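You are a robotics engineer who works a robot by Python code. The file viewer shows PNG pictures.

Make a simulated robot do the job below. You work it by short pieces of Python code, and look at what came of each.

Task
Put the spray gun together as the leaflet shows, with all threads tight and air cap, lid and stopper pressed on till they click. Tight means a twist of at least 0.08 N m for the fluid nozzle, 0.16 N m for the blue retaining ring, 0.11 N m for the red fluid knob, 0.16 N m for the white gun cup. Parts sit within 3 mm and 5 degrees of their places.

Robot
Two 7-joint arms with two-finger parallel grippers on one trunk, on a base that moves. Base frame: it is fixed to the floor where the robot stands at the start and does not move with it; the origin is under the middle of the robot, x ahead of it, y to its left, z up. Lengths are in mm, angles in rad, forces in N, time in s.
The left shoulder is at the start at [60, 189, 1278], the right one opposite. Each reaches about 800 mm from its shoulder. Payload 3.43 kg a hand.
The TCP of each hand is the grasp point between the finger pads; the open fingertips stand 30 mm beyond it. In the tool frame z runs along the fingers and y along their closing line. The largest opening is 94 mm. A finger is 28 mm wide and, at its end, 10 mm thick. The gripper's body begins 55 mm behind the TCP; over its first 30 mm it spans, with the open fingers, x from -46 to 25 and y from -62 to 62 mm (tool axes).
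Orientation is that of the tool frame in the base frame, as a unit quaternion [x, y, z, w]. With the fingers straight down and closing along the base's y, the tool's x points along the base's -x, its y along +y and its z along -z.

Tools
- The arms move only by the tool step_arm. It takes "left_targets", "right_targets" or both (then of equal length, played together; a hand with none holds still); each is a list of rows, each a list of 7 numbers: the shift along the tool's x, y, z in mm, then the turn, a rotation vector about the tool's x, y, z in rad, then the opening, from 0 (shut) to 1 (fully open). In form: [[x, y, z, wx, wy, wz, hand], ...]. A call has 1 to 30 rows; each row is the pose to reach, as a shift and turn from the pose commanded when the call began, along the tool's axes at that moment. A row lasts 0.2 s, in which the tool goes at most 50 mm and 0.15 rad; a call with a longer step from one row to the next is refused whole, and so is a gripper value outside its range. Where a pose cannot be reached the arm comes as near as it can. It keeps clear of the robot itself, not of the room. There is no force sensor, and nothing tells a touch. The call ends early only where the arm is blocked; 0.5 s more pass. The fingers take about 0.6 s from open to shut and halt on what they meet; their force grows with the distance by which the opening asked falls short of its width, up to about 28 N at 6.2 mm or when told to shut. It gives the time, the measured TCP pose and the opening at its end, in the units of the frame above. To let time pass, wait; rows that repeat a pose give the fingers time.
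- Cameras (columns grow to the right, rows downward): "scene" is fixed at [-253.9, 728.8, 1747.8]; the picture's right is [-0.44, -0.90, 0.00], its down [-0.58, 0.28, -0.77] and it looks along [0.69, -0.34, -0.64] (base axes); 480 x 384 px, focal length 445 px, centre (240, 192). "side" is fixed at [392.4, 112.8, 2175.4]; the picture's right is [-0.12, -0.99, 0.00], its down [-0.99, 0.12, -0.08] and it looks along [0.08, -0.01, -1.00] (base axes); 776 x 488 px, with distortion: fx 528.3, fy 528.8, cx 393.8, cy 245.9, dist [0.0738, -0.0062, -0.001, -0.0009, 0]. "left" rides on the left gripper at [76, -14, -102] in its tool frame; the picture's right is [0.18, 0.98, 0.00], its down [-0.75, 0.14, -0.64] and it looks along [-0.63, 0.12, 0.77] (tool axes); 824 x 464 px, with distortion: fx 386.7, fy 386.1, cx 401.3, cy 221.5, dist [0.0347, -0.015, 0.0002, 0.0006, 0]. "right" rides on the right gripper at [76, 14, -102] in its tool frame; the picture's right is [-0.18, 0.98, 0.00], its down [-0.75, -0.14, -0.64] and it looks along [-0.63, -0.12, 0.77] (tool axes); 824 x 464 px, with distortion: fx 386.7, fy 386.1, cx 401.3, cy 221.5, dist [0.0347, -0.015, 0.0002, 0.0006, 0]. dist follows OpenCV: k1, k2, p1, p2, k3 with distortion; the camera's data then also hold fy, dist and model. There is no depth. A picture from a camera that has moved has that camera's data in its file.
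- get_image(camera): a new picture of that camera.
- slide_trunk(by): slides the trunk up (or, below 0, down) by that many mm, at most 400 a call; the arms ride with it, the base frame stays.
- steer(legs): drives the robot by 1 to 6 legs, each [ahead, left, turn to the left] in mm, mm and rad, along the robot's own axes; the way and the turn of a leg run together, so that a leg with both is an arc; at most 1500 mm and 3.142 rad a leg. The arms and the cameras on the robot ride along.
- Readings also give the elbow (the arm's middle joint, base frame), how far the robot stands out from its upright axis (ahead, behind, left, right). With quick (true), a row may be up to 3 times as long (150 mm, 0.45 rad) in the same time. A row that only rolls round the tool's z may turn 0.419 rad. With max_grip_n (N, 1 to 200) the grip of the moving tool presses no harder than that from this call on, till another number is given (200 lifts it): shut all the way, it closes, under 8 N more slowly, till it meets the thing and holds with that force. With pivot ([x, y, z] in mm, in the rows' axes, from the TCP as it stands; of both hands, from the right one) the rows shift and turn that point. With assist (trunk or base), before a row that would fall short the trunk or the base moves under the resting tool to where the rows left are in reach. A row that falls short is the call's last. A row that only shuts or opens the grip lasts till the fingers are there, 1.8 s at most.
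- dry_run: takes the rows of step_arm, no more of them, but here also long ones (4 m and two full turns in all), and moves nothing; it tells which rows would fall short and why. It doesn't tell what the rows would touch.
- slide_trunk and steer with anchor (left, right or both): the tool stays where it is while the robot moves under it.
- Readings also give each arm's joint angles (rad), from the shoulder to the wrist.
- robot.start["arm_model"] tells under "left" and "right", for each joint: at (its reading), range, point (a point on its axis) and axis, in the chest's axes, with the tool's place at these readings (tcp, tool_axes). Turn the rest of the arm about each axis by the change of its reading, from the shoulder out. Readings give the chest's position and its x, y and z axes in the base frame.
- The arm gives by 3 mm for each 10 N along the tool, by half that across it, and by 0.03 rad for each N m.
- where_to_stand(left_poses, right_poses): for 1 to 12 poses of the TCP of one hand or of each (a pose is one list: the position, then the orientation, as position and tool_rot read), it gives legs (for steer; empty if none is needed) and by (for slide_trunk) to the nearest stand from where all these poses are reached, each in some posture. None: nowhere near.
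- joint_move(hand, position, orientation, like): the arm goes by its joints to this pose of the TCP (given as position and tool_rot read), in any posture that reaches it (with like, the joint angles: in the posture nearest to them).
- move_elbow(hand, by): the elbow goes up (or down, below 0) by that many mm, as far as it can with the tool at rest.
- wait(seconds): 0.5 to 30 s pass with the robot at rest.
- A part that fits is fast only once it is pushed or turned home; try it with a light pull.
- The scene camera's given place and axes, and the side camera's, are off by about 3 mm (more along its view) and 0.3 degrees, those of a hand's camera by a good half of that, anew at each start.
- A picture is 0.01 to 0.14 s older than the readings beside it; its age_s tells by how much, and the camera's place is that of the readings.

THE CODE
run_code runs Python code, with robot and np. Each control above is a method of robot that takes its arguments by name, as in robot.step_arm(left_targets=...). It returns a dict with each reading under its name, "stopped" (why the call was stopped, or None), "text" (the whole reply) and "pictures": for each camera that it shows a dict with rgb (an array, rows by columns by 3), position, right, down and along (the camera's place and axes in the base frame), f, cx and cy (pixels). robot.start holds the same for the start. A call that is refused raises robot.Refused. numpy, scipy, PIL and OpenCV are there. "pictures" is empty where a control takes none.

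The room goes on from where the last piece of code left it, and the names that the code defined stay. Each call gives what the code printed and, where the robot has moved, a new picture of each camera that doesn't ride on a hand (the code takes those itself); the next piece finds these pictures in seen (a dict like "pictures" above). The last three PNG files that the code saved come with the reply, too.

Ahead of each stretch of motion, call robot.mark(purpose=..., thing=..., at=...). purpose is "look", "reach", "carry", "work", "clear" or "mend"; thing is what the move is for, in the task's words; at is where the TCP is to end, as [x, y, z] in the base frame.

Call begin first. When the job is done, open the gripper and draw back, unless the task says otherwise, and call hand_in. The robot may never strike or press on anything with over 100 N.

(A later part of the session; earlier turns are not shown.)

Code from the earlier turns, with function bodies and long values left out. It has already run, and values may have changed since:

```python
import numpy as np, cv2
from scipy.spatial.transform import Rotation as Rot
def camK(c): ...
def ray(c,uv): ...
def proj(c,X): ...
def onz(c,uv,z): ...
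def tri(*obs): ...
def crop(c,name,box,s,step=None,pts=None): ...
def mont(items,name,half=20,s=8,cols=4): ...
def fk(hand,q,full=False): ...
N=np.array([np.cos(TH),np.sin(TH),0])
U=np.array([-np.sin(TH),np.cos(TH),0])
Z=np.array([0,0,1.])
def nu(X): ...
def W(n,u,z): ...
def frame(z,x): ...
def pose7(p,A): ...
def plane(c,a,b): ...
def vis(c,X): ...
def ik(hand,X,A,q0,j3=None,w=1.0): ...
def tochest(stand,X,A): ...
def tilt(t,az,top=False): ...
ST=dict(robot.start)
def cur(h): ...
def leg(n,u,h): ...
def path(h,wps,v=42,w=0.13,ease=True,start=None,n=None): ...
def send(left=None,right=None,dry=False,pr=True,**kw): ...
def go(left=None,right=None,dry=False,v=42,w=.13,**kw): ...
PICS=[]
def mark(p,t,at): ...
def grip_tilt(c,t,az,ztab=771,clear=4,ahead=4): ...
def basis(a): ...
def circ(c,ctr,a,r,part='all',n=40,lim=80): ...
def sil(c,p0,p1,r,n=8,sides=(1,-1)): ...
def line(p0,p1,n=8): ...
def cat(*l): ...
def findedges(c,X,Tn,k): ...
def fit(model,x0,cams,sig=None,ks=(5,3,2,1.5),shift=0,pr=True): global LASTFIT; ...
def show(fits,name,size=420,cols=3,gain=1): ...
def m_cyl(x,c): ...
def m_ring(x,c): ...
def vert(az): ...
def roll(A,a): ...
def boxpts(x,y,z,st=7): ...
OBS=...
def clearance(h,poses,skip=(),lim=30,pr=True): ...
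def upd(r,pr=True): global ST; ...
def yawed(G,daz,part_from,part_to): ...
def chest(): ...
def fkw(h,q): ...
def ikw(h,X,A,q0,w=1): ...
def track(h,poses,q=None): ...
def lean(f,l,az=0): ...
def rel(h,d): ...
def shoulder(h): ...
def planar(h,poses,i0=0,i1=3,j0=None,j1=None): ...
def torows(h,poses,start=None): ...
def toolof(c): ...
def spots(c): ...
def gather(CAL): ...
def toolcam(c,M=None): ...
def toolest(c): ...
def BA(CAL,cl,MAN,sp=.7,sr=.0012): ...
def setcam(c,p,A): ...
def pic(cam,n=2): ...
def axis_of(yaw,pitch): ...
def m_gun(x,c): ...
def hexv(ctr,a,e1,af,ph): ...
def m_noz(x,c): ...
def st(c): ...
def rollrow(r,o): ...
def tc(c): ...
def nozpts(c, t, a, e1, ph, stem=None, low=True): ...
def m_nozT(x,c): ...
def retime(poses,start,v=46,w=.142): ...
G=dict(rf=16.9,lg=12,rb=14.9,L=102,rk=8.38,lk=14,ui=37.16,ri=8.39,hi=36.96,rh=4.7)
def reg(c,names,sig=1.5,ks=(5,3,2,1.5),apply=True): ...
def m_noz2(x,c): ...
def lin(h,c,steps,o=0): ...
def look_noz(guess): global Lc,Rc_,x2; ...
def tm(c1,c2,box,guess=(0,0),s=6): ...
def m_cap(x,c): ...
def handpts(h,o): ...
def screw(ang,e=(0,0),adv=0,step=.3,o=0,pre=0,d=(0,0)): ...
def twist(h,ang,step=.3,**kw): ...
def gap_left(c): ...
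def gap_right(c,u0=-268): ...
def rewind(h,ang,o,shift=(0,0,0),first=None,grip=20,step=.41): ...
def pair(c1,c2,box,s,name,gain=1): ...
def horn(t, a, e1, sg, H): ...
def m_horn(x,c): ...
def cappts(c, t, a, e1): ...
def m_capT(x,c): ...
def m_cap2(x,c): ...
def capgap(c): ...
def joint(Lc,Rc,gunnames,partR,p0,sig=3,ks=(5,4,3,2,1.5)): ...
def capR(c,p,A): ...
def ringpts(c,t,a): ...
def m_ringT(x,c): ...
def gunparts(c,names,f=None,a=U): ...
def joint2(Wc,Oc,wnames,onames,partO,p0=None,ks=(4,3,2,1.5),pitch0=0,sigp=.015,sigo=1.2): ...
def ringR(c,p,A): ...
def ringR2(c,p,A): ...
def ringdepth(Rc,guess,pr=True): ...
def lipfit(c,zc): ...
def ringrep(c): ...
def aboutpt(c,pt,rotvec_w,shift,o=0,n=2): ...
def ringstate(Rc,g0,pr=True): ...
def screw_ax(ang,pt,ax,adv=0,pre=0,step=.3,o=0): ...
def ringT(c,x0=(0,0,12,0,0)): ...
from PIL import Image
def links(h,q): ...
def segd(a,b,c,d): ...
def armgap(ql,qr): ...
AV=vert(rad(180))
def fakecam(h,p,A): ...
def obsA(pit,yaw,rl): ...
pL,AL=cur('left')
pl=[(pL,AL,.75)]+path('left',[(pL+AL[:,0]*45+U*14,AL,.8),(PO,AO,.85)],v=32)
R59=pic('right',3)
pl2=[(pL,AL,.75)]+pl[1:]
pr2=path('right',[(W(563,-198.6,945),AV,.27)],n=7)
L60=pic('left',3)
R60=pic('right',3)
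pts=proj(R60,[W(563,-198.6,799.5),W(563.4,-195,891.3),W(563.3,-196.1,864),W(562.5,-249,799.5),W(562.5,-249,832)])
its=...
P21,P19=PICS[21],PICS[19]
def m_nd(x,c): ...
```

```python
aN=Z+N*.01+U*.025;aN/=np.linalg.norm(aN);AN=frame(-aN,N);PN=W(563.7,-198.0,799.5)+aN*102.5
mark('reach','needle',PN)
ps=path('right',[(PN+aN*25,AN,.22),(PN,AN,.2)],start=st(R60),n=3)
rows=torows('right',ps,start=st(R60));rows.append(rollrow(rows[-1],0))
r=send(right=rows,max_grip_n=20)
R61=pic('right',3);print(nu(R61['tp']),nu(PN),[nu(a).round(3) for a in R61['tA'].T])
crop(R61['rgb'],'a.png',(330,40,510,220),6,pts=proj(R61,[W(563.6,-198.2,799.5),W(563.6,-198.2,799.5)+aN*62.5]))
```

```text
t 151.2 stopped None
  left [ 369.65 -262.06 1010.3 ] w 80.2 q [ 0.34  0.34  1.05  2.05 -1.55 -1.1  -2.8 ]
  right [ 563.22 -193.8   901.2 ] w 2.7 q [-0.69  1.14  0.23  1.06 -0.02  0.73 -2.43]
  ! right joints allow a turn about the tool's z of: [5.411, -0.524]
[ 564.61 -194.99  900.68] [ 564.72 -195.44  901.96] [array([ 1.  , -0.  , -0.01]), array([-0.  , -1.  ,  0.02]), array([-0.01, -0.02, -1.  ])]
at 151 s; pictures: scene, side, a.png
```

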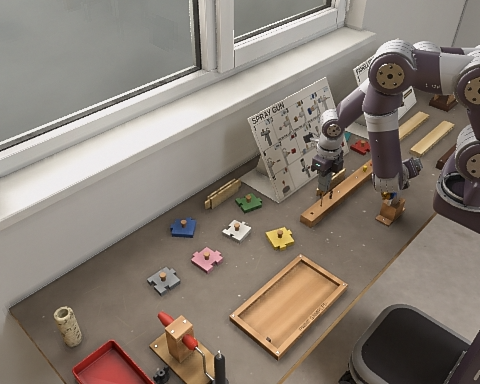

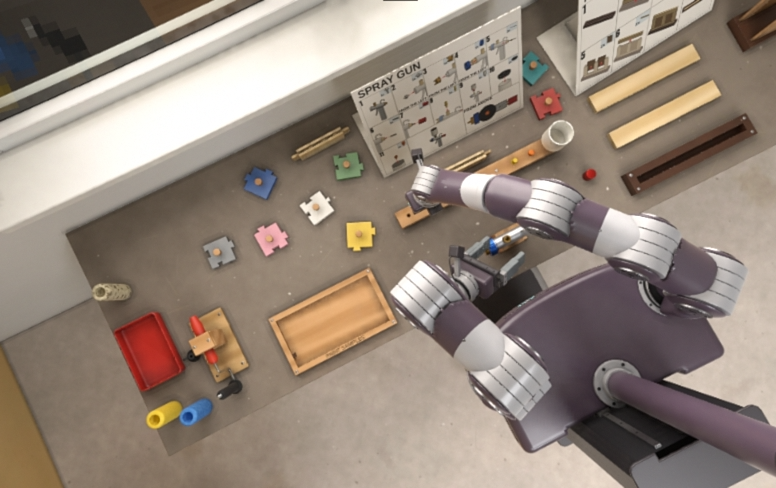

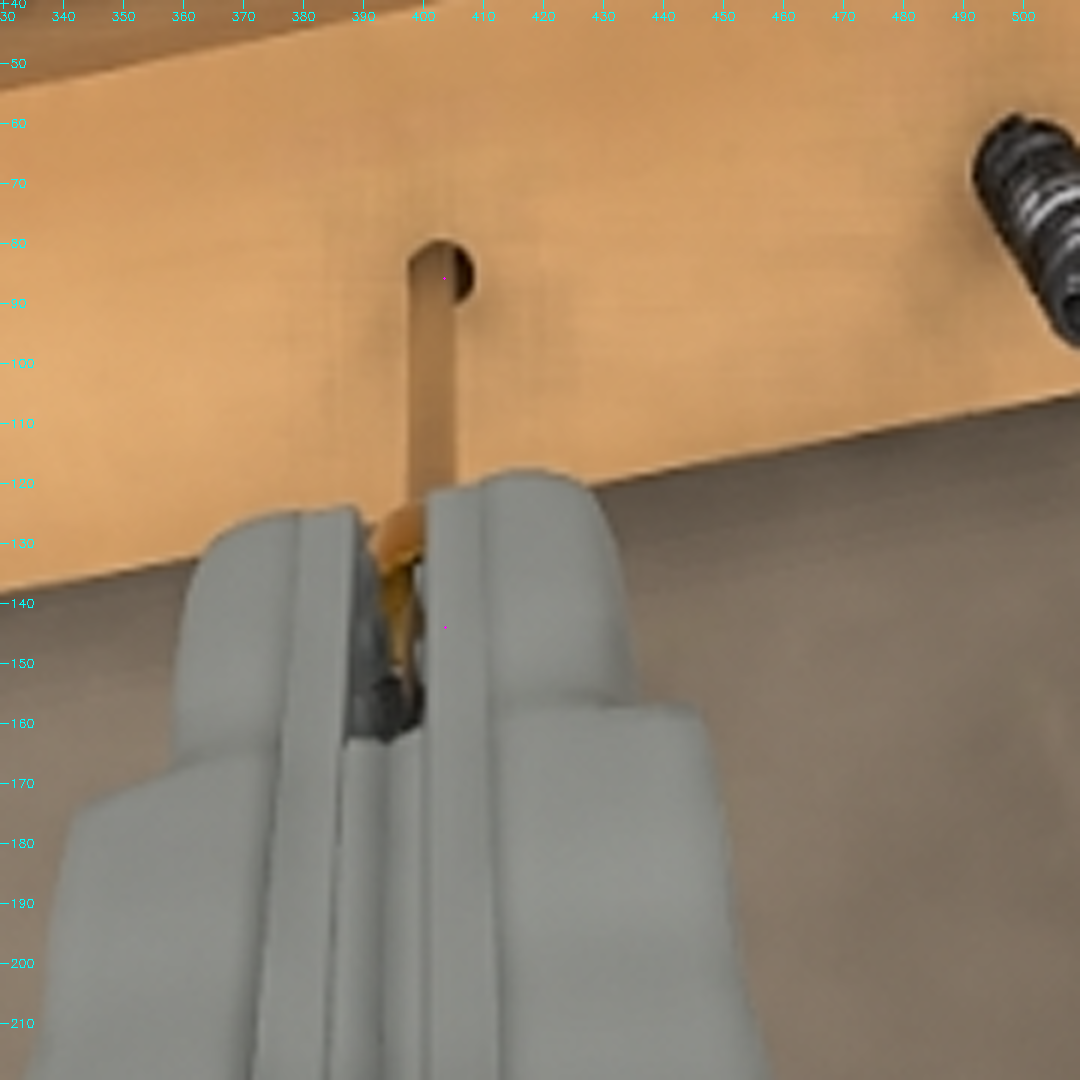

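```python
OBS.pop('needle',None);OBS['capon']=('b',(371,415),(-291,-247),929)
aG=axis_of(0,-.02);AW=frame(aG,N);BE1=W(392.5,-394.5,907.7)
def heldclear(poses,pts,lim=40,skip=()):
    res={}
    for i,(p,A,o) in enumerate(poses):
        X=(pts@A.T+p)@np.array([N,U,Z]).T
        for k,ob in OBS.items():
            if k in skip: continue
            if ob[0]=='c': dh=np.hypot(X[:,0]-ob[1],X[:,1]-ob[2])-ob[3];top=ob[4]
            else:
                a=np.maximum(ob[1][0]-X[:,0],X[:,0]-ob[1][1]);b=np.maximum(ob[2][0]-X[:,1],X[:,1]-ob[2][1]);dh=np.where((a>0)&(b>0),np.hypot(a,b),np.maximum(a,b));top=ob[3]
            dz=X[:,2]-top;d=np.where((dh>0)&(dz>0),np.hypot(dh,dz),np.maximum(dh,dz)).min()
            if d<lim and d<res.get(k,(1e9,))[0]: res[k]=(round(float(d),1),i)
    print('held',res)
def dirA(tn,tu,x=N): return frame(N*tn+U*tu-Z*np.sqrt(max(0,1-tn*tn-tu*tu)),x)
p0,A0=st(R61);PP=BE1-aG*141
wps=[(p0-A0[:,2]*42,A0,0,25),(W(560,-215,975),A0,0),(W(510,-370,995),dirA(-.2,-.06),0),(W(465,-470,985),dirA(-.35,.25),0),(W(420,-540,935),dirA(-.2,.85),0),(PP,AW,0)]
ps=retime(path('right',wps,start=st(R61)),st(R61))
tr=track('right',ps);print(len(ps));print(tr.round(2));print([armgap(np.array(ST['left_joint angles']),b[:7])[0] for b in tr])
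clearance('right',ps,lim=50);NP=np.array([[0,0,z] for z in np.linspace(30,131,12)]);heldclear(ps[2:],NP,60)
rows=torows('right',ps,start=st(R61));r=send(right=rows,dry=True)
```

```text
21
[[ -0.69   1.12   0.22   1.07  -0.02   0.74  -2.44   0.  ]
 [ -0.69   1.05   0.23   1.12  -0.02   0.76  -2.44   0.  ]
 [ -0.66   0.94   0.25   1.22  -0.01   0.76  -2.47   0.  ]
 [ -0.61   0.83   0.28   1.34   0.01   0.74  -2.53   0.  ]
 [ -0.55   0.75   0.32   1.44   0.03   0.73  -2.61   0.  ]
 [ -0.48   0.69   0.35   1.53   0.04   0.73  -2.68   0.  ]
 [ -0.4    0.63   0.37   1.61   0.06   0.72  -2.79   0.  ]
 [ -0.28   0.55   0.45   1.66   0.16   0.71  -3.     0.  ]
 [ -0.2    0.06   1.38   1.01   0.14   0.96  -3.    23.66]
 [ -0.14  -0.02   1.47   1.01   0.14   0.96  -3.    52.41]
 [ -0.1   -0.15   1.66   0.93   0.16   0.96  -3.    76.84]
 [ -0.07  -0.14   1.66   0.93   0.19   0.96  -3.   100.53]
 [ -0.04  -0.12   1.66   0.93   0.22   0.96  -3.   125.38]
 [ -0.    -0.1    1.66   0.93   0.25   0.96  -3.   150.75]
 [  0.04  -0.08   1.66   0.92   0.27   0.96  -3.   176.34]
 [  0.07  -0.05   1.66   0.91   0.3    0.96  -3.   201.17]
 [  0.11  -0.03   1.66   0.91   0.35   0.96  -3.   222.52]
 [  0.14  -0.02   1.66   0.9    0.42   0.96  -3.   241.27]
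 [  0.17  -0.     1.66   0.9    0.49   0.96  -3.   259.97]
 [  0.21   0.02   1.66   0.9    0.55   0.96  -3.   278.53]
 [  0.23   0.03   1.66   0.9    0.59   0.96  -3.   287.72]]
[64, 76, 78, 81, 90, 80, 79, 89, 102, 116, 122, 127, 132, 138, 146, 153, 157, 158, 161, 166, 169]
right 21 clear {('leaflet', 'cam'): (33.4, 0), ('knob', 'body'): (45.2, 20)}
held {'rack': (34.2, 0), 'spring': (18.6, 1), 'gun': (6.5, 18), 'hook': (4.5, 18), 'stand': (57.1, 6)}
21 rows: right hand would fall short: row 9, 10, 11, 12, 13, 14, 15, 16, 17, 18, 19, 20, 21 (row 9: joint 7 at its end (1 is at the shoulder); short by 35.0 mm and 0.122 rad; another posture of the arm reaches the last pose; with assist the robot looks for a place from which the rows are in reach)
at 151 s; pictures: scene, side
```

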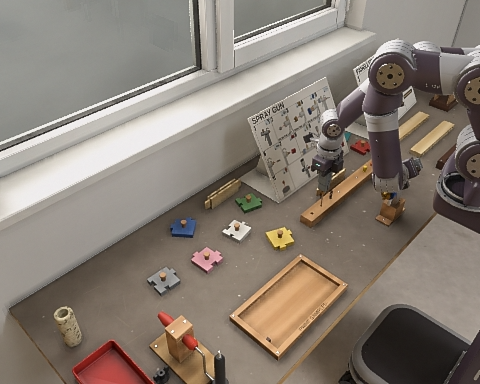

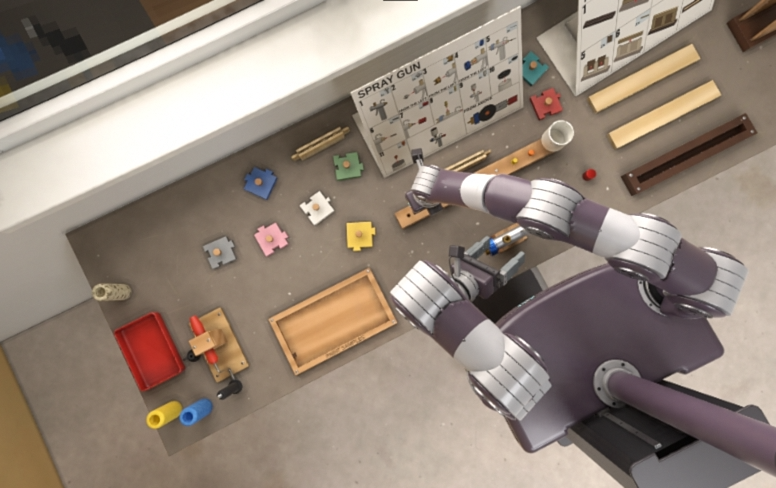

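```python
print(track('right',[(PP,AW,0)],q=np.array([-.3,1.2,.9,1.3,1.9,-1.5,-1.5])).round(2),track('right',[(PP,AW,0)],q=np.array([-.3,1.2,.9,1.3,-1.9,-1.5,-1.5])).round(2))
def inpl(n,u,t,ex=0,x=N):
    s=nu(shoulder('right'));az=np.arctan2(u-s[1],n-s[0])+ex;return dirA(np.sin(t)*np.cos(az),np.sin(t)*np.sin(az),x)
wps=[(p0-A0[:,2]*42,A0,0,25),(W(560,-210,972),A0,0),(W(505,-330,985),inpl(505,-330,.3),0),(W(470,-420,980),inpl(470,-420,.52),0),(W(440,-510,955),dirA(.45,.62),0),(W(405,-550,918),dirA(.15,.97),0),(PP,AW,0)]
ps=retime(planar('right',path('right',wps,start=st(R61)),3,5,8,10),st(R61))
tr=track('right',ps);print(len(ps));print(tr.round(2));print([armgap(np.array(ST['left_joint angles']),b[:7])[0] for b in tr])
clearance('right',ps,lim=50);heldclear(ps[2:],NP,60)
rows=torows('right',ps,start=st(R61));r=send(right=rows,dry=True)
```

```text
[[  1.09   1.1    1.59   0.03   2.86  -2.01  -1.69 279.72]] [[ 0.8   1.21  0.78  1.15 -2.36 -1.55 -1.57  0.  ]]
22
[[-0.69  1.12  0.22  1.07 -0.02  0.74 -2.44  0.  ]
 [-0.69  1.05  0.23  1.12 -0.02  0.76 -2.44  0.  ]
 [-0.67  0.93  0.26  1.23 -0.02  0.72 -2.45  0.  ]
 [-0.64  0.75  0.35  1.44 -0.02  0.53 -2.48  0.  ]
 [-0.59  0.59  0.44  1.64 -0.    0.3  -2.54  0.  ]
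 [-0.53  0.46  0.54  1.82  0.01  0.07 -2.6   0.  ]
 [-0.47  0.35  0.63  1.96  0.   -0.15 -2.65  0.  ]
 [-0.39  0.28  0.72  2.08  0.   -0.38 -2.72  0.  ]
 [-0.31  0.24  0.81  2.14  0.   -0.57 -2.76  0.  ]
 [-0.17  0.24  0.86  2.17 -0.18 -0.69 -2.7   0.  ]
 [ 0.02  0.3   0.85  2.18 -0.48 -0.78 -2.6   0.  ]
 [ 0.22  0.39  0.82  2.17 -0.78 -0.83 -2.53  0.  ]
 [ 0.42  0.49  0.79  2.13 -1.04 -0.88 -2.46  0.  ]
 [ 0.57  0.6   0.74  2.08 -1.29 -0.9  -2.37  0.  ]
 [ 0.68  0.72  0.67  2.02 -1.52 -0.93 -2.24  0.  ]
 [ 0.74  0.83  0.61  1.94 -1.73 -0.97 -2.1   0.  ]
 [ 0.79  0.94  0.55  1.86 -1.92 -1.04 -1.97  0.  ]
 [ 0.82  1.05  0.5   1.76 -2.07 -1.13 -1.85  0.  ]
 [ 0.84  1.16  0.46  1.66 -2.19 -1.23 -1.75  0.  ]
 [ 0.84  1.26  0.42  1.57 -2.27 -1.34 -1.68  0.  ]
 [ 0.81  1.35  0.39  1.49 -2.34 -1.44 -1.65  0.  ]
 [ 0.8   1.4   0.38  1.46 -2.36 -1.49 -1.64  0.  ]]
[64, 75, 74, 66, 66, 63, 65, 76, 91, 106, 121, 133, 149, 161, 169, 174, 180, 188, 196, 199, 195, 193]
right 22 clear {('leaflet', 'cam'): (33.4, 0), ('knob', 'body'): (45.2, 21)}
held {'rack': (31.7, 0), 'spring': (12.3, 1), 'gun': (6.5, 19), 'hook': (4.5, 19)}
22 rows: every row is in reach
at 151 s; pictures: scene, side
```

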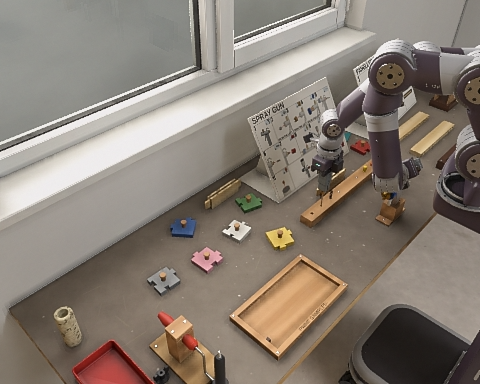

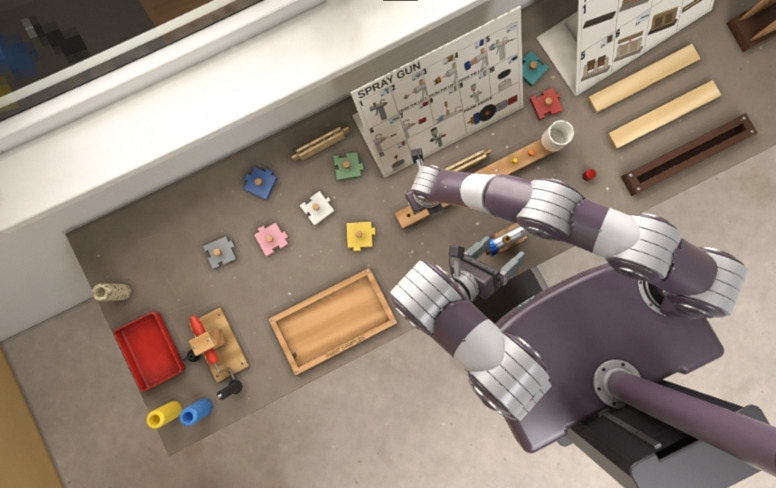

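```python
PP=BE1-aG*143
wps=[(p0-A0[:,2]*42,A0,0,25),(W(562,-203,985),A0,0),(W(505,-330,992),inpl(505,-330,.3),0),(W(470,-420,980),inpl(470,-420,.52),0),(W(440,-510,955),dirA(.45,.62),0),(W(405,-552,918),dirA(.15,.97),0),(PP,AW,0)]
ps=retime(planar('right',path('right',wps,start=st(R61)),3,5,8,10),st(R61))
print(np.array([nu(p+A[:,2]*131) for p,A,o in ps]).round().tolist());heldclear(ps[2:],NP,60)
rows=torows('right',ps,start=st(R61));r=send(right=rows,dry=True)
if 'every row' in r['text']:
    mark('carry','needle',PP);r=send(right=rows)
    R62=pic('right',3);L62=pic('left',3)
    Image.fromarray(R62['rgb']).save('a.png');crop(L62['rgb'],'b.png',(290,0,490,170),6)
```

```text
[[564.0, -198.0, 782.0], [564.0, -198.0, 808.0], [562.0, -206.0, 838.0], [556.0, -227.0, 854.0], [549.0, -256.0, 859.0], [543.0, -287.0, 863.0], [538.0, -321.0, 865.0], [535.0, -357.0, 866.0], [533.0, -391.0, 865.0], [528.0, -411.0, 863.0], [522.0, -413.0, 863.0], [515.0, -413.0, 864.0], [508.0, -419.0, 866.0], [500.0, -425.0, 869.0], [489.0, -425.0, 872.0], [475.0, -423.0, 874.0], [462.0, -421.0, 878.0], [448.0, -421.0, 883.0], [434.0, -422.0, 889.0], [418.0, -419.0, 896.0], [401.0, -411.0, 904.0], [393.0, -406.0, 908.0]]
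held {'rack': (37.6, 0), 'spring': (25.3, 2), 'gun': (8.5, 19), 'hook': (6.5, 19)}
22 rows: every row is in reach
t 156.1 stopped None
  left [ 370.61 -263.8  1010.3 ] w 80.2 q [ 0.34  0.34  1.05  2.05 -1.55 -1.1  -2.8 ]
  right [ 390.23 -538.57  912.2 ] w 2.8 q [ 0.81  1.36  0.44  1.44 -2.37 -1.48 -1.63]
  ! right joints allow a turn about the tool's z of: [4.538, -1.396]
at 156 s; pictures: scene, side, a.png, b.png
```

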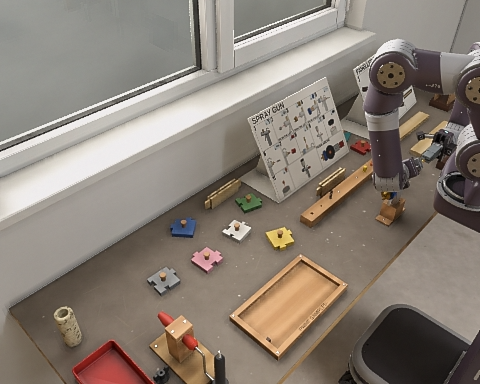

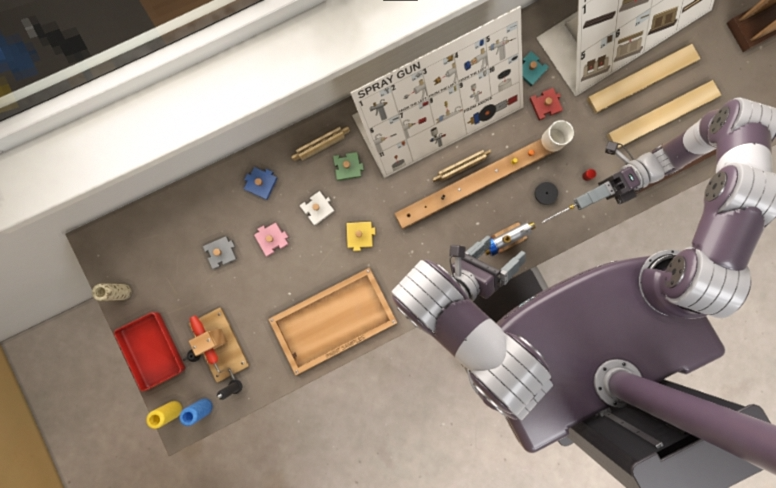

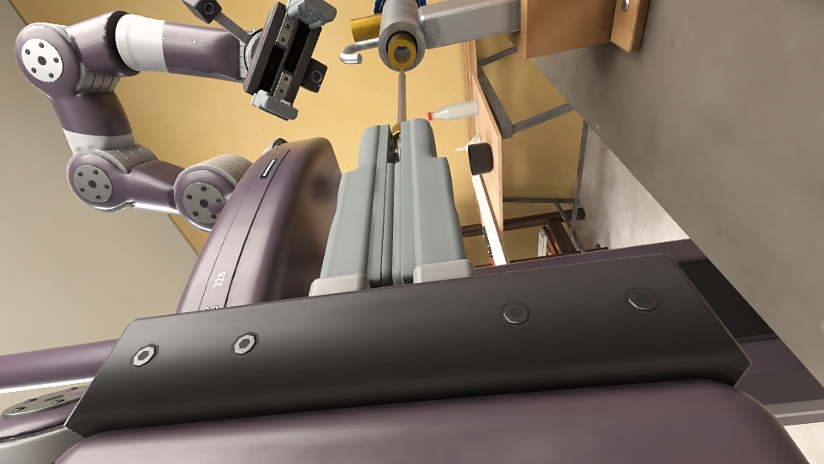

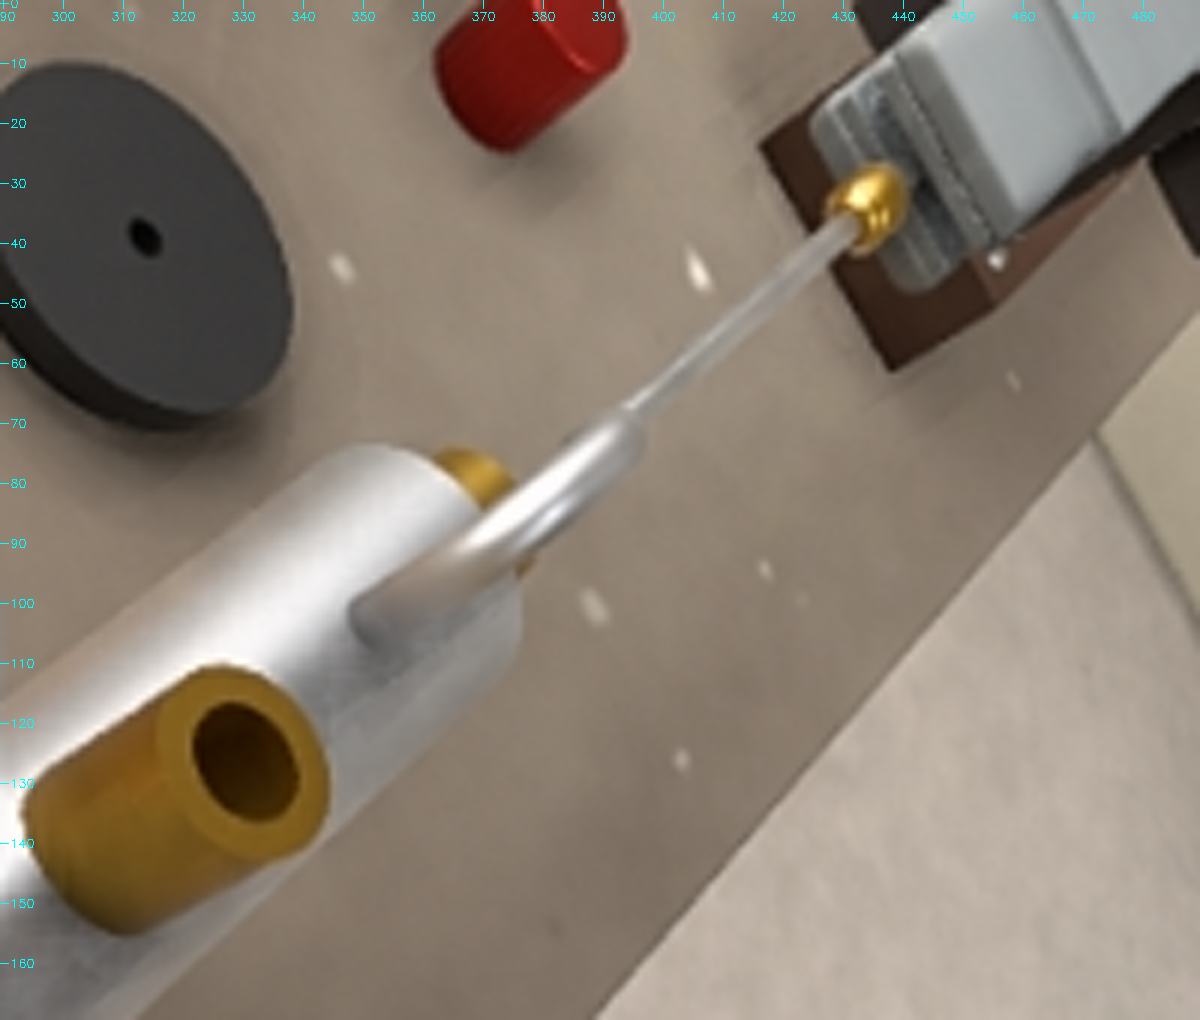

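```python
print(nu(R62['tp']),nu(PP),[nu(a).round(3) for a in R62['tA'].T])
aG=axis_of(0,-.02);F1=BE1+aG*116
pts=np.vstack([proj(R62,cat(*gunparts(R62,[('back','all'),('bossend','all')],F1,aG))[0]),proj(R62,[R62['tp']+R62['tA'][:,2]*z for z in range(60,140,10)])])
crop(R62['rgb'],'a.png',(335,0,455,135),9,pts=pts)
crop(L62['rgb'],'b.png',(290,0,490,170),6,pts=np.vstack([proj(L62,cat(*gunparts(L62,[('back',(-70,70)),'bossend',('barrel',(30,102)),('inlettop','all')],F1,aG))[0]),proj(L62,[R62['tp']+R62['tA'][:,2]*z for z in range(30,140,10)])]))
```

```text
[ 390.4  -539.33  912.29] [ 392.5  -537.47  910.56] [array([ 1.  , -0.01, -0.01]), array([-0.01, -0.02, -1.  ]), array([ 0.01,  1.  , -0.02])]
at 156 s; pictures: a.png, b.png
```

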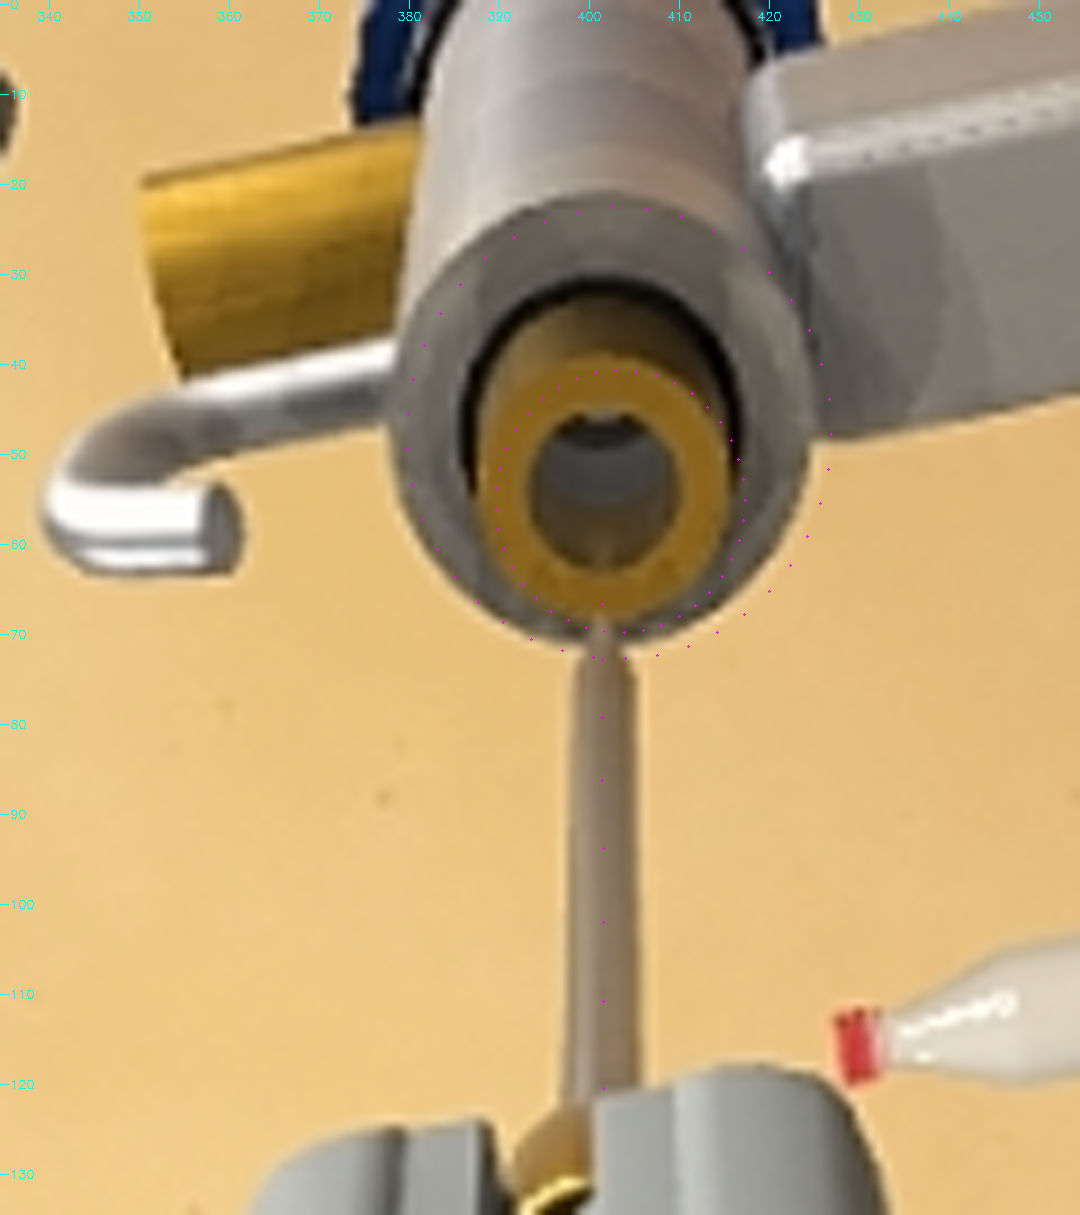

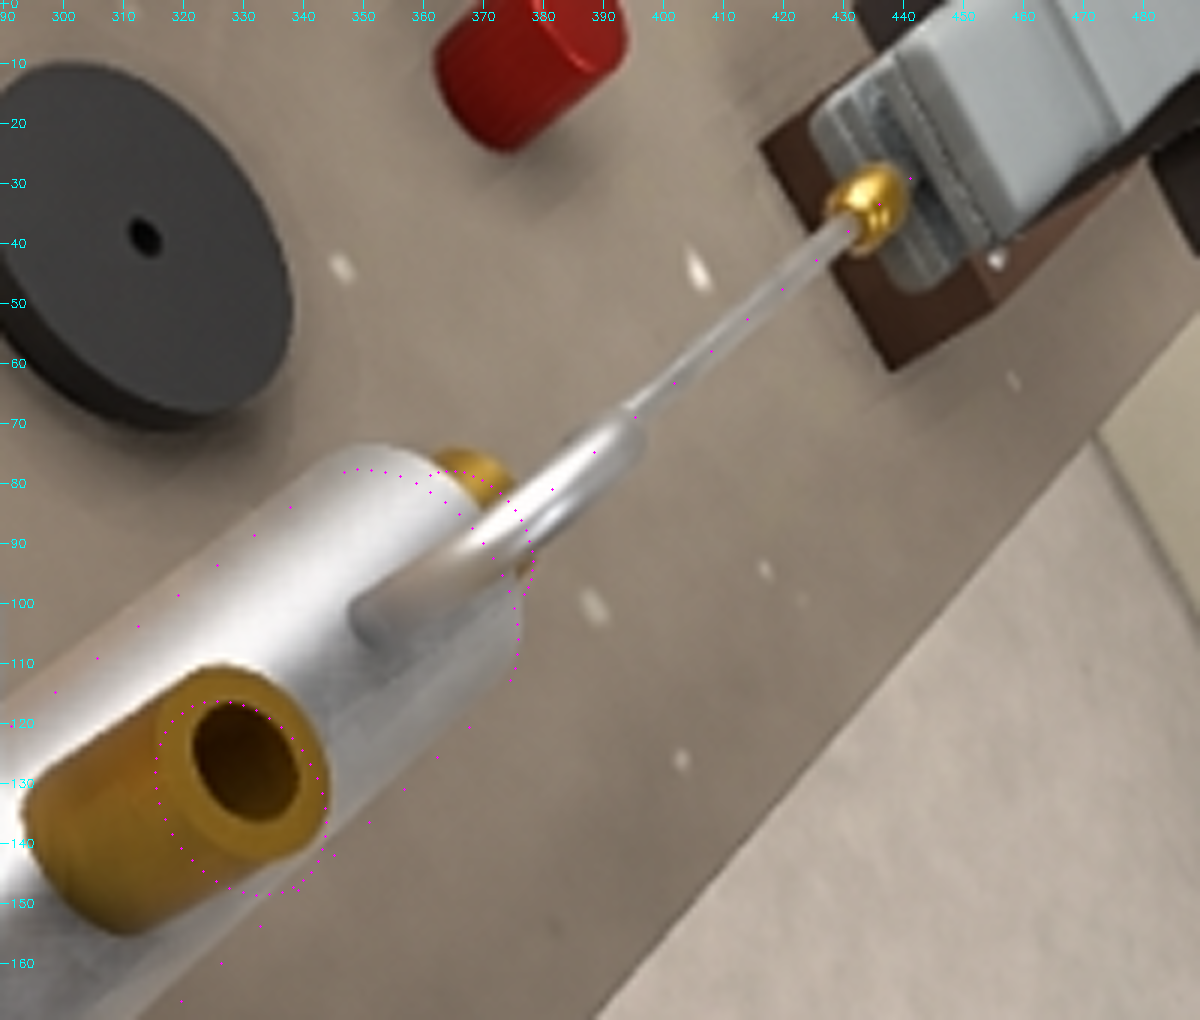

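```python
G['rbore']=5.0
def gp2(c,names,E,yaw,pitch,rl=0):
    a=axis_of(yaw,pitch);up=Rot.from_rotvec(a*rl).apply(np.cross(N,a));up/=np.linalg.norm(up);g=G;B=E+a*g['lk'];f=B+a*g['L'];I=f-a*g['ui'];l=[]
    for nm in names:
        k,arg=(nm if isinstance(nm,tuple) else (nm,None))
        if k=='barrel': ar=arg or (0,55);l.append(sil(c,B+a*ar[0],B+a*ar[1],g['rb'],10,sides=ar[2] if len(ar)>2 else (1,-1)))
        if k=='back': l.append(circ(c,B,a,g['rb'],arg or 'near'))
        if k=='bossend': l.append(circ(c,E,a,g['rk'],arg or 'near',n=32))
        if k=='rbore': l.append(circ(c,E,a,g['rbore'],arg or 'all',n=24))
        if k=='boss': ar=arg or (0,12);l.append(sil(c,E+a*ar[0],E+a*ar[1],g['rk'],5))
        if k=='inlet': ar=arg or (18,37);l.append(sil(c,I+up*ar[0],I+up*ar[1],g['ri'],8,sides=ar[2] if len(ar)>2 else (1,-1)))
        if k=='inlettop': l.append(circ(c,I+up*g['hi'],up,g['ri'],arg or 'all'))
        if k=='inletbore': l.append(circ(c,I+up*g['hi'],up,g['rh'],arg or 'all',n=20))
        if k=='ring': l.append(sil(c,f+a*4,f-a*9,21.4,5,sides=arg or (1,-1)))
    return l
LN=[('barrel',(2,70,(1,-1))),('back',(25,80)),('back',(-80,-25)),'inlettop','inletbore','inlet']
RN=[('barrel',(2,40)),('back','all'),('bossend','all'),'rbore']
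def ndl(c,p,A,x,z0,z1):
    P=lambda z:p+A@np.array([x[0]+x[2]*(z-40),x[1]+x[3]*(z-40),z]);return sil(c,P(z0),P(z1),1.95,10),P
def mm(x,c):
    d=W(*x[:3]) if c['cam']=='right' else W(*x[3:6]);p=RC['tp']+W(*x[:3]);A=RC['tA']
    l=gp2(c,RN if c['cam']=='right' else LN,BE1,*x[6:9])
    s,P=ndl(c,p,A,x[9:13],*((65,118) if c['cam']=='right' else (55,104)));l.append(s)
    X,T=cat(*l);return X-d,T
RC=R62
x=fit(mm,[-1,0,-1,-2,0,-1,0,-.02,0,0,0,0,0],[R62,L62],sig=[2,2,2,3,3,3,.008,.006,.02,1,.3,.02,.005],ks=(4,3,2,1.5));show(LASTFIT,'f.png',750)
np.set_printoptions(precision=3,suppress=True);print(x);X62=x.copy()
```

```text
fit [-1.35  1.09 -0.99 -1.79  0.21 -2.13  0.01 -0.01  0.    0.31 -0.04 -0.01  0.  ] rms 0.36 n ['125/136', '150/156'] 
[-1.351  1.09  -0.987 -1.793  0.21  -2.135  0.006 -0.014  0.002  0.312 -0.038 -0.008  0.001]
at 156 s; pictures: f.png
```

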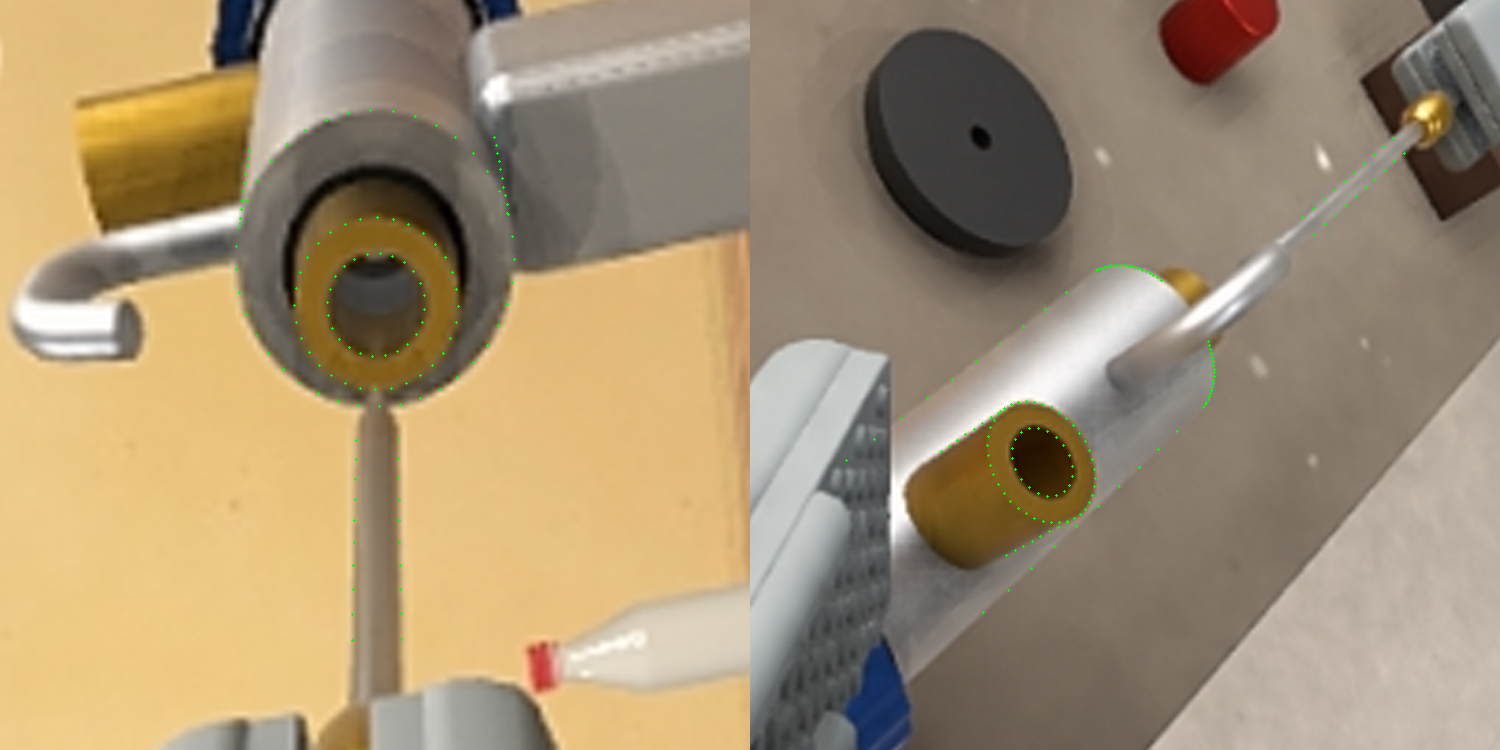

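```python
def coax(c,P0,d,zref,E,a,depth):
    """pose for tool such that held axis (tool-frame point P0 at zref, direction d) lies on gun axis, with that point 'depth' past E"""
    A=c['tA'];dw=A@d/np.linalg.norm(d);Rw=Rot.from_rotvec(np.cross(dw,a)).as_matrix();A2=Rw@A
    return E+a*depth-A2@P0,A2
setcam(R62,R62['tp']+W(*x[:3]),R62['tA']);setcam(L62,L62['tp']+W(*x[3:6]),L62['tA']);LOBS=(L62['tp'].copy(),L62['tA'].copy())
nx=X62[9:13];Pn=lambda z:np.array([nx[0]+nx[2]*(z-40),nx[1]+nx[3]*(z-40),z]);dn=np.array([nx[2],nx[3],1])
zs=np.arange(115,140,.25);uv=proj(R62,[R62['tp']+R62['tA']@Pn(z) for z in zs]);ZTIP=zs[np.argmin(abs(uv[:,1]-67.5))];print('tip z',ZTIP)
aG=axis_of(.004,-.016)
def report(c,Pt,d):
    X=c['tp']+c['tA']@Pt;e=X-BE1;dep=e@aG;print('depth',round(dep,1),'off',nu(e-aG*dep).round(2),'angle mrad',(nu(c['tA']@d/np.linalg.norm(d)-aG)*1000).round(0));return dep
report(R62,Pn(ZTIP),dn)
ps=[(*coax(R62,Pn(ZTIP),dn,0,BE1,aG,dp),0) for dp in(-8,2,16,30)]
mark('carry','needle',coax(R62,Pn(ZTIP),dn,0,BE1,aG,96)[0])
r=send(right=torows('right',ps,start=st(R62)))
R63=pic('right',3);L63=pic('left',3)
def needlefit(Rc,Lc,p0,zr,zl):
    global RC
    setcam(Lc,*LOBS);A=Rc['tA'];pref=Rc['tp'].copy()
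    def mm(x,c):
        d=W(*x[:3])-pref if c['cam']=='right' else W(*x[3:6]);p=W(*x[:3])
        l=gp2(c,RN if c['cam']=='right' else LN,BE1,*x[6:9])
        z=zr if c['cam']=='right' else zl
        if z: l.append(ndl(c,p,A,x[9:13],*z)[0])
        X,T=cat(*l);return X-d,T
    x=fit(mm,[*nu(p0),0,0,0,.005,-.015,0,*nx],[Rc,Lc],sig=[1.5,1.5,1.5,.7,.7,.7,.005,.005,.02,.2,.1,.003,.002],ks=(3,2,1.5));show(LASTFIT,'f.png',750)
    setcam(Rc,W(*x[:3]),A);return x
RN=[('barrel',(2,40)),('back',(-120,120)),('bossend',(-140,140)),('rbore',(-120,120))]
x=needlefit(R63,L63,ps[-1][0],(65,90),(55,75));report(R63,Pn(ZTIP),dn)
```

```text
tip z 129.75
depth -14.0 off [-3.08  0.02  0.58] angle mrad [-6. -0. -6.]
t 157.3 stopped None
  left [ 370.873 -263.36  1010.2  ] w 80.2 q [ 0.34   0.34   1.049  2.053 -1.546 -1.098 -2.796]
  right [ 392.541 -495.522  909.2  ] w 2.8 q [ 0.696  1.353  0.492  1.48  -2.244 -1.447 -1.71 ]
  ! right joints allow a turn about the tool's z of: [4.712, -1.222]
fit [ 392.44  -494.682  909.267    0.211    0.25    -0.161    0.006   -0.013    0.002    0.352   -0.05    -0.007    0.001] rms 0.42 n ['82/88', '149/156'] 
depth 29.6 off [0.99 0.01 0.81] angle mrad [0. 0. 6.]
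at 157 s; pictures: scene, side, f.png
```

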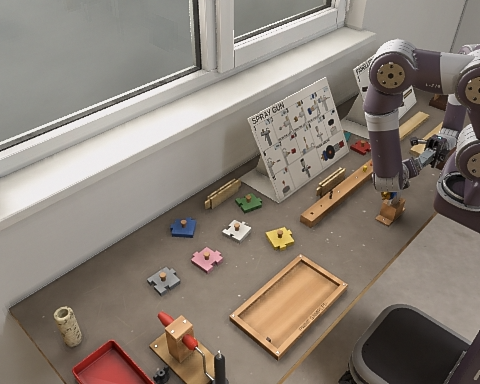

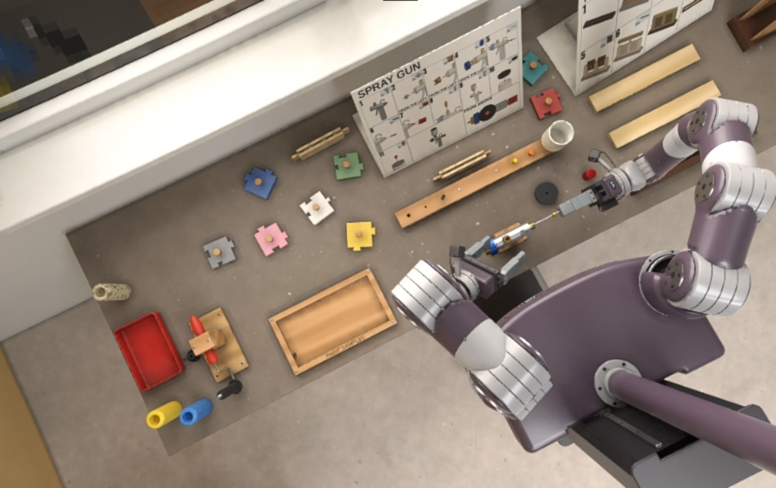

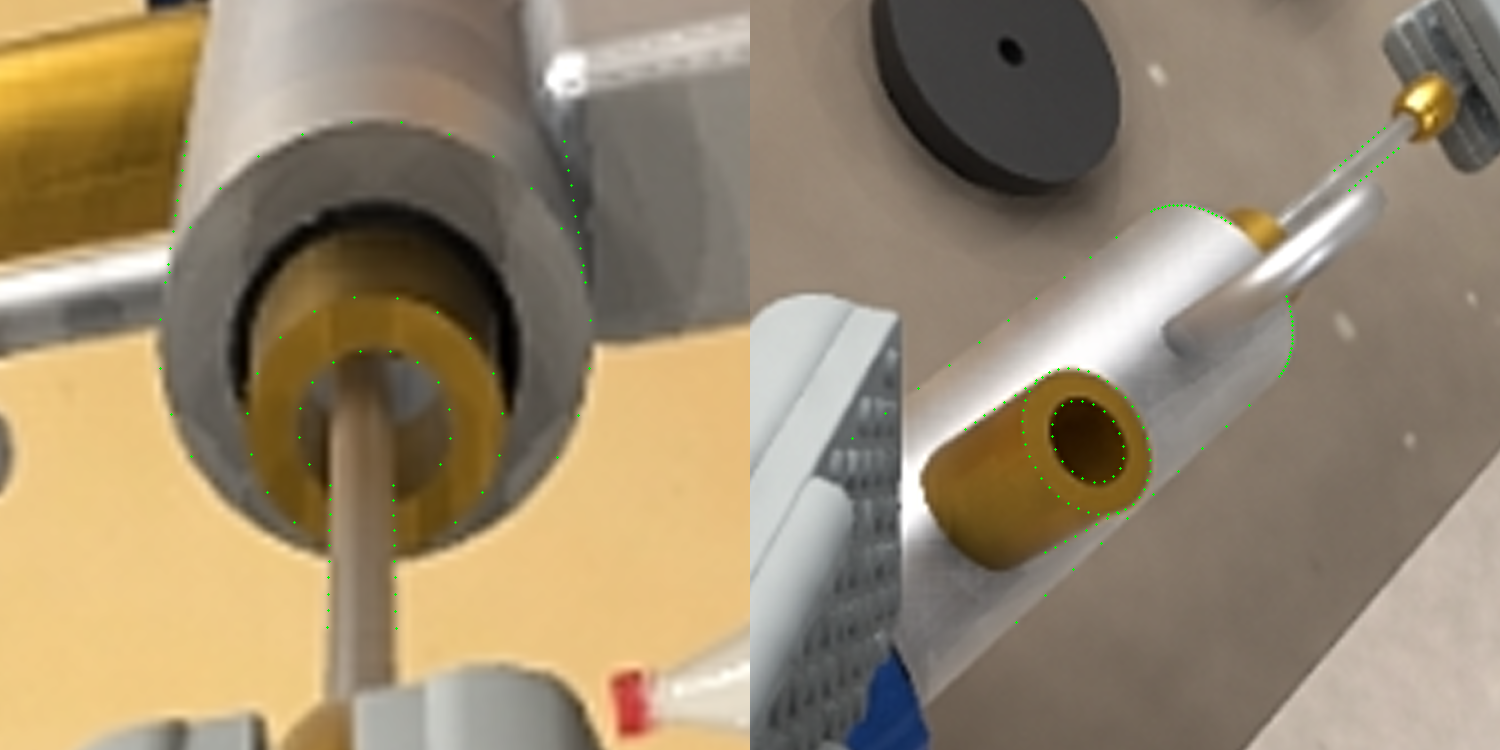

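```python
aG=axis_of(.005,-.014)
ps=[(*coax(R63,Pn(ZTIP),dn,0,BE1,aG,dp),0) for dp in(32,36,41,46,52)]
r=send(right=torows('right',ps,start=st(R63)))
R64=pic('right',3);L64=pic('left',3)
x=needlefit(R64,L64,ps[-1][0],(62,74),(54,62));report(R64,Pn(ZTIP),dn)
print(tm(L63,L64,(300,105,350,160)));pair(R63,R64,(370,95,430,175),8,'a.png')
```

```text
t 158.7 stopped None
  left [ 370.745 -263.42  1010.3  ] w 80.2 q [ 0.342  0.34   1.049  2.053 -1.546 -1.098 -2.796]
  right [ 391.321 -472.484  910.   ] w 2.8 q [ 0.635  1.335  0.525  1.513 -2.176 -1.422 -1.763]
  ! right joints allow a turn about the tool's z of: [4.712, -1.222]
fit [ 390.969 -471.749  909.66     0.095    0.228    0.02     0.007   -0.013    0.001    0.343   -0.068   -0.007    0.001] rms 0.4 n ['84/88', '139/156'] 
depth 52.5 off [-0.59  0.01  0.74] angle mrad [-0. -0. -2.]
[-0.374 -0.209  0.994]
at 159 s; pictures: scene, side, f.png, a.png
```

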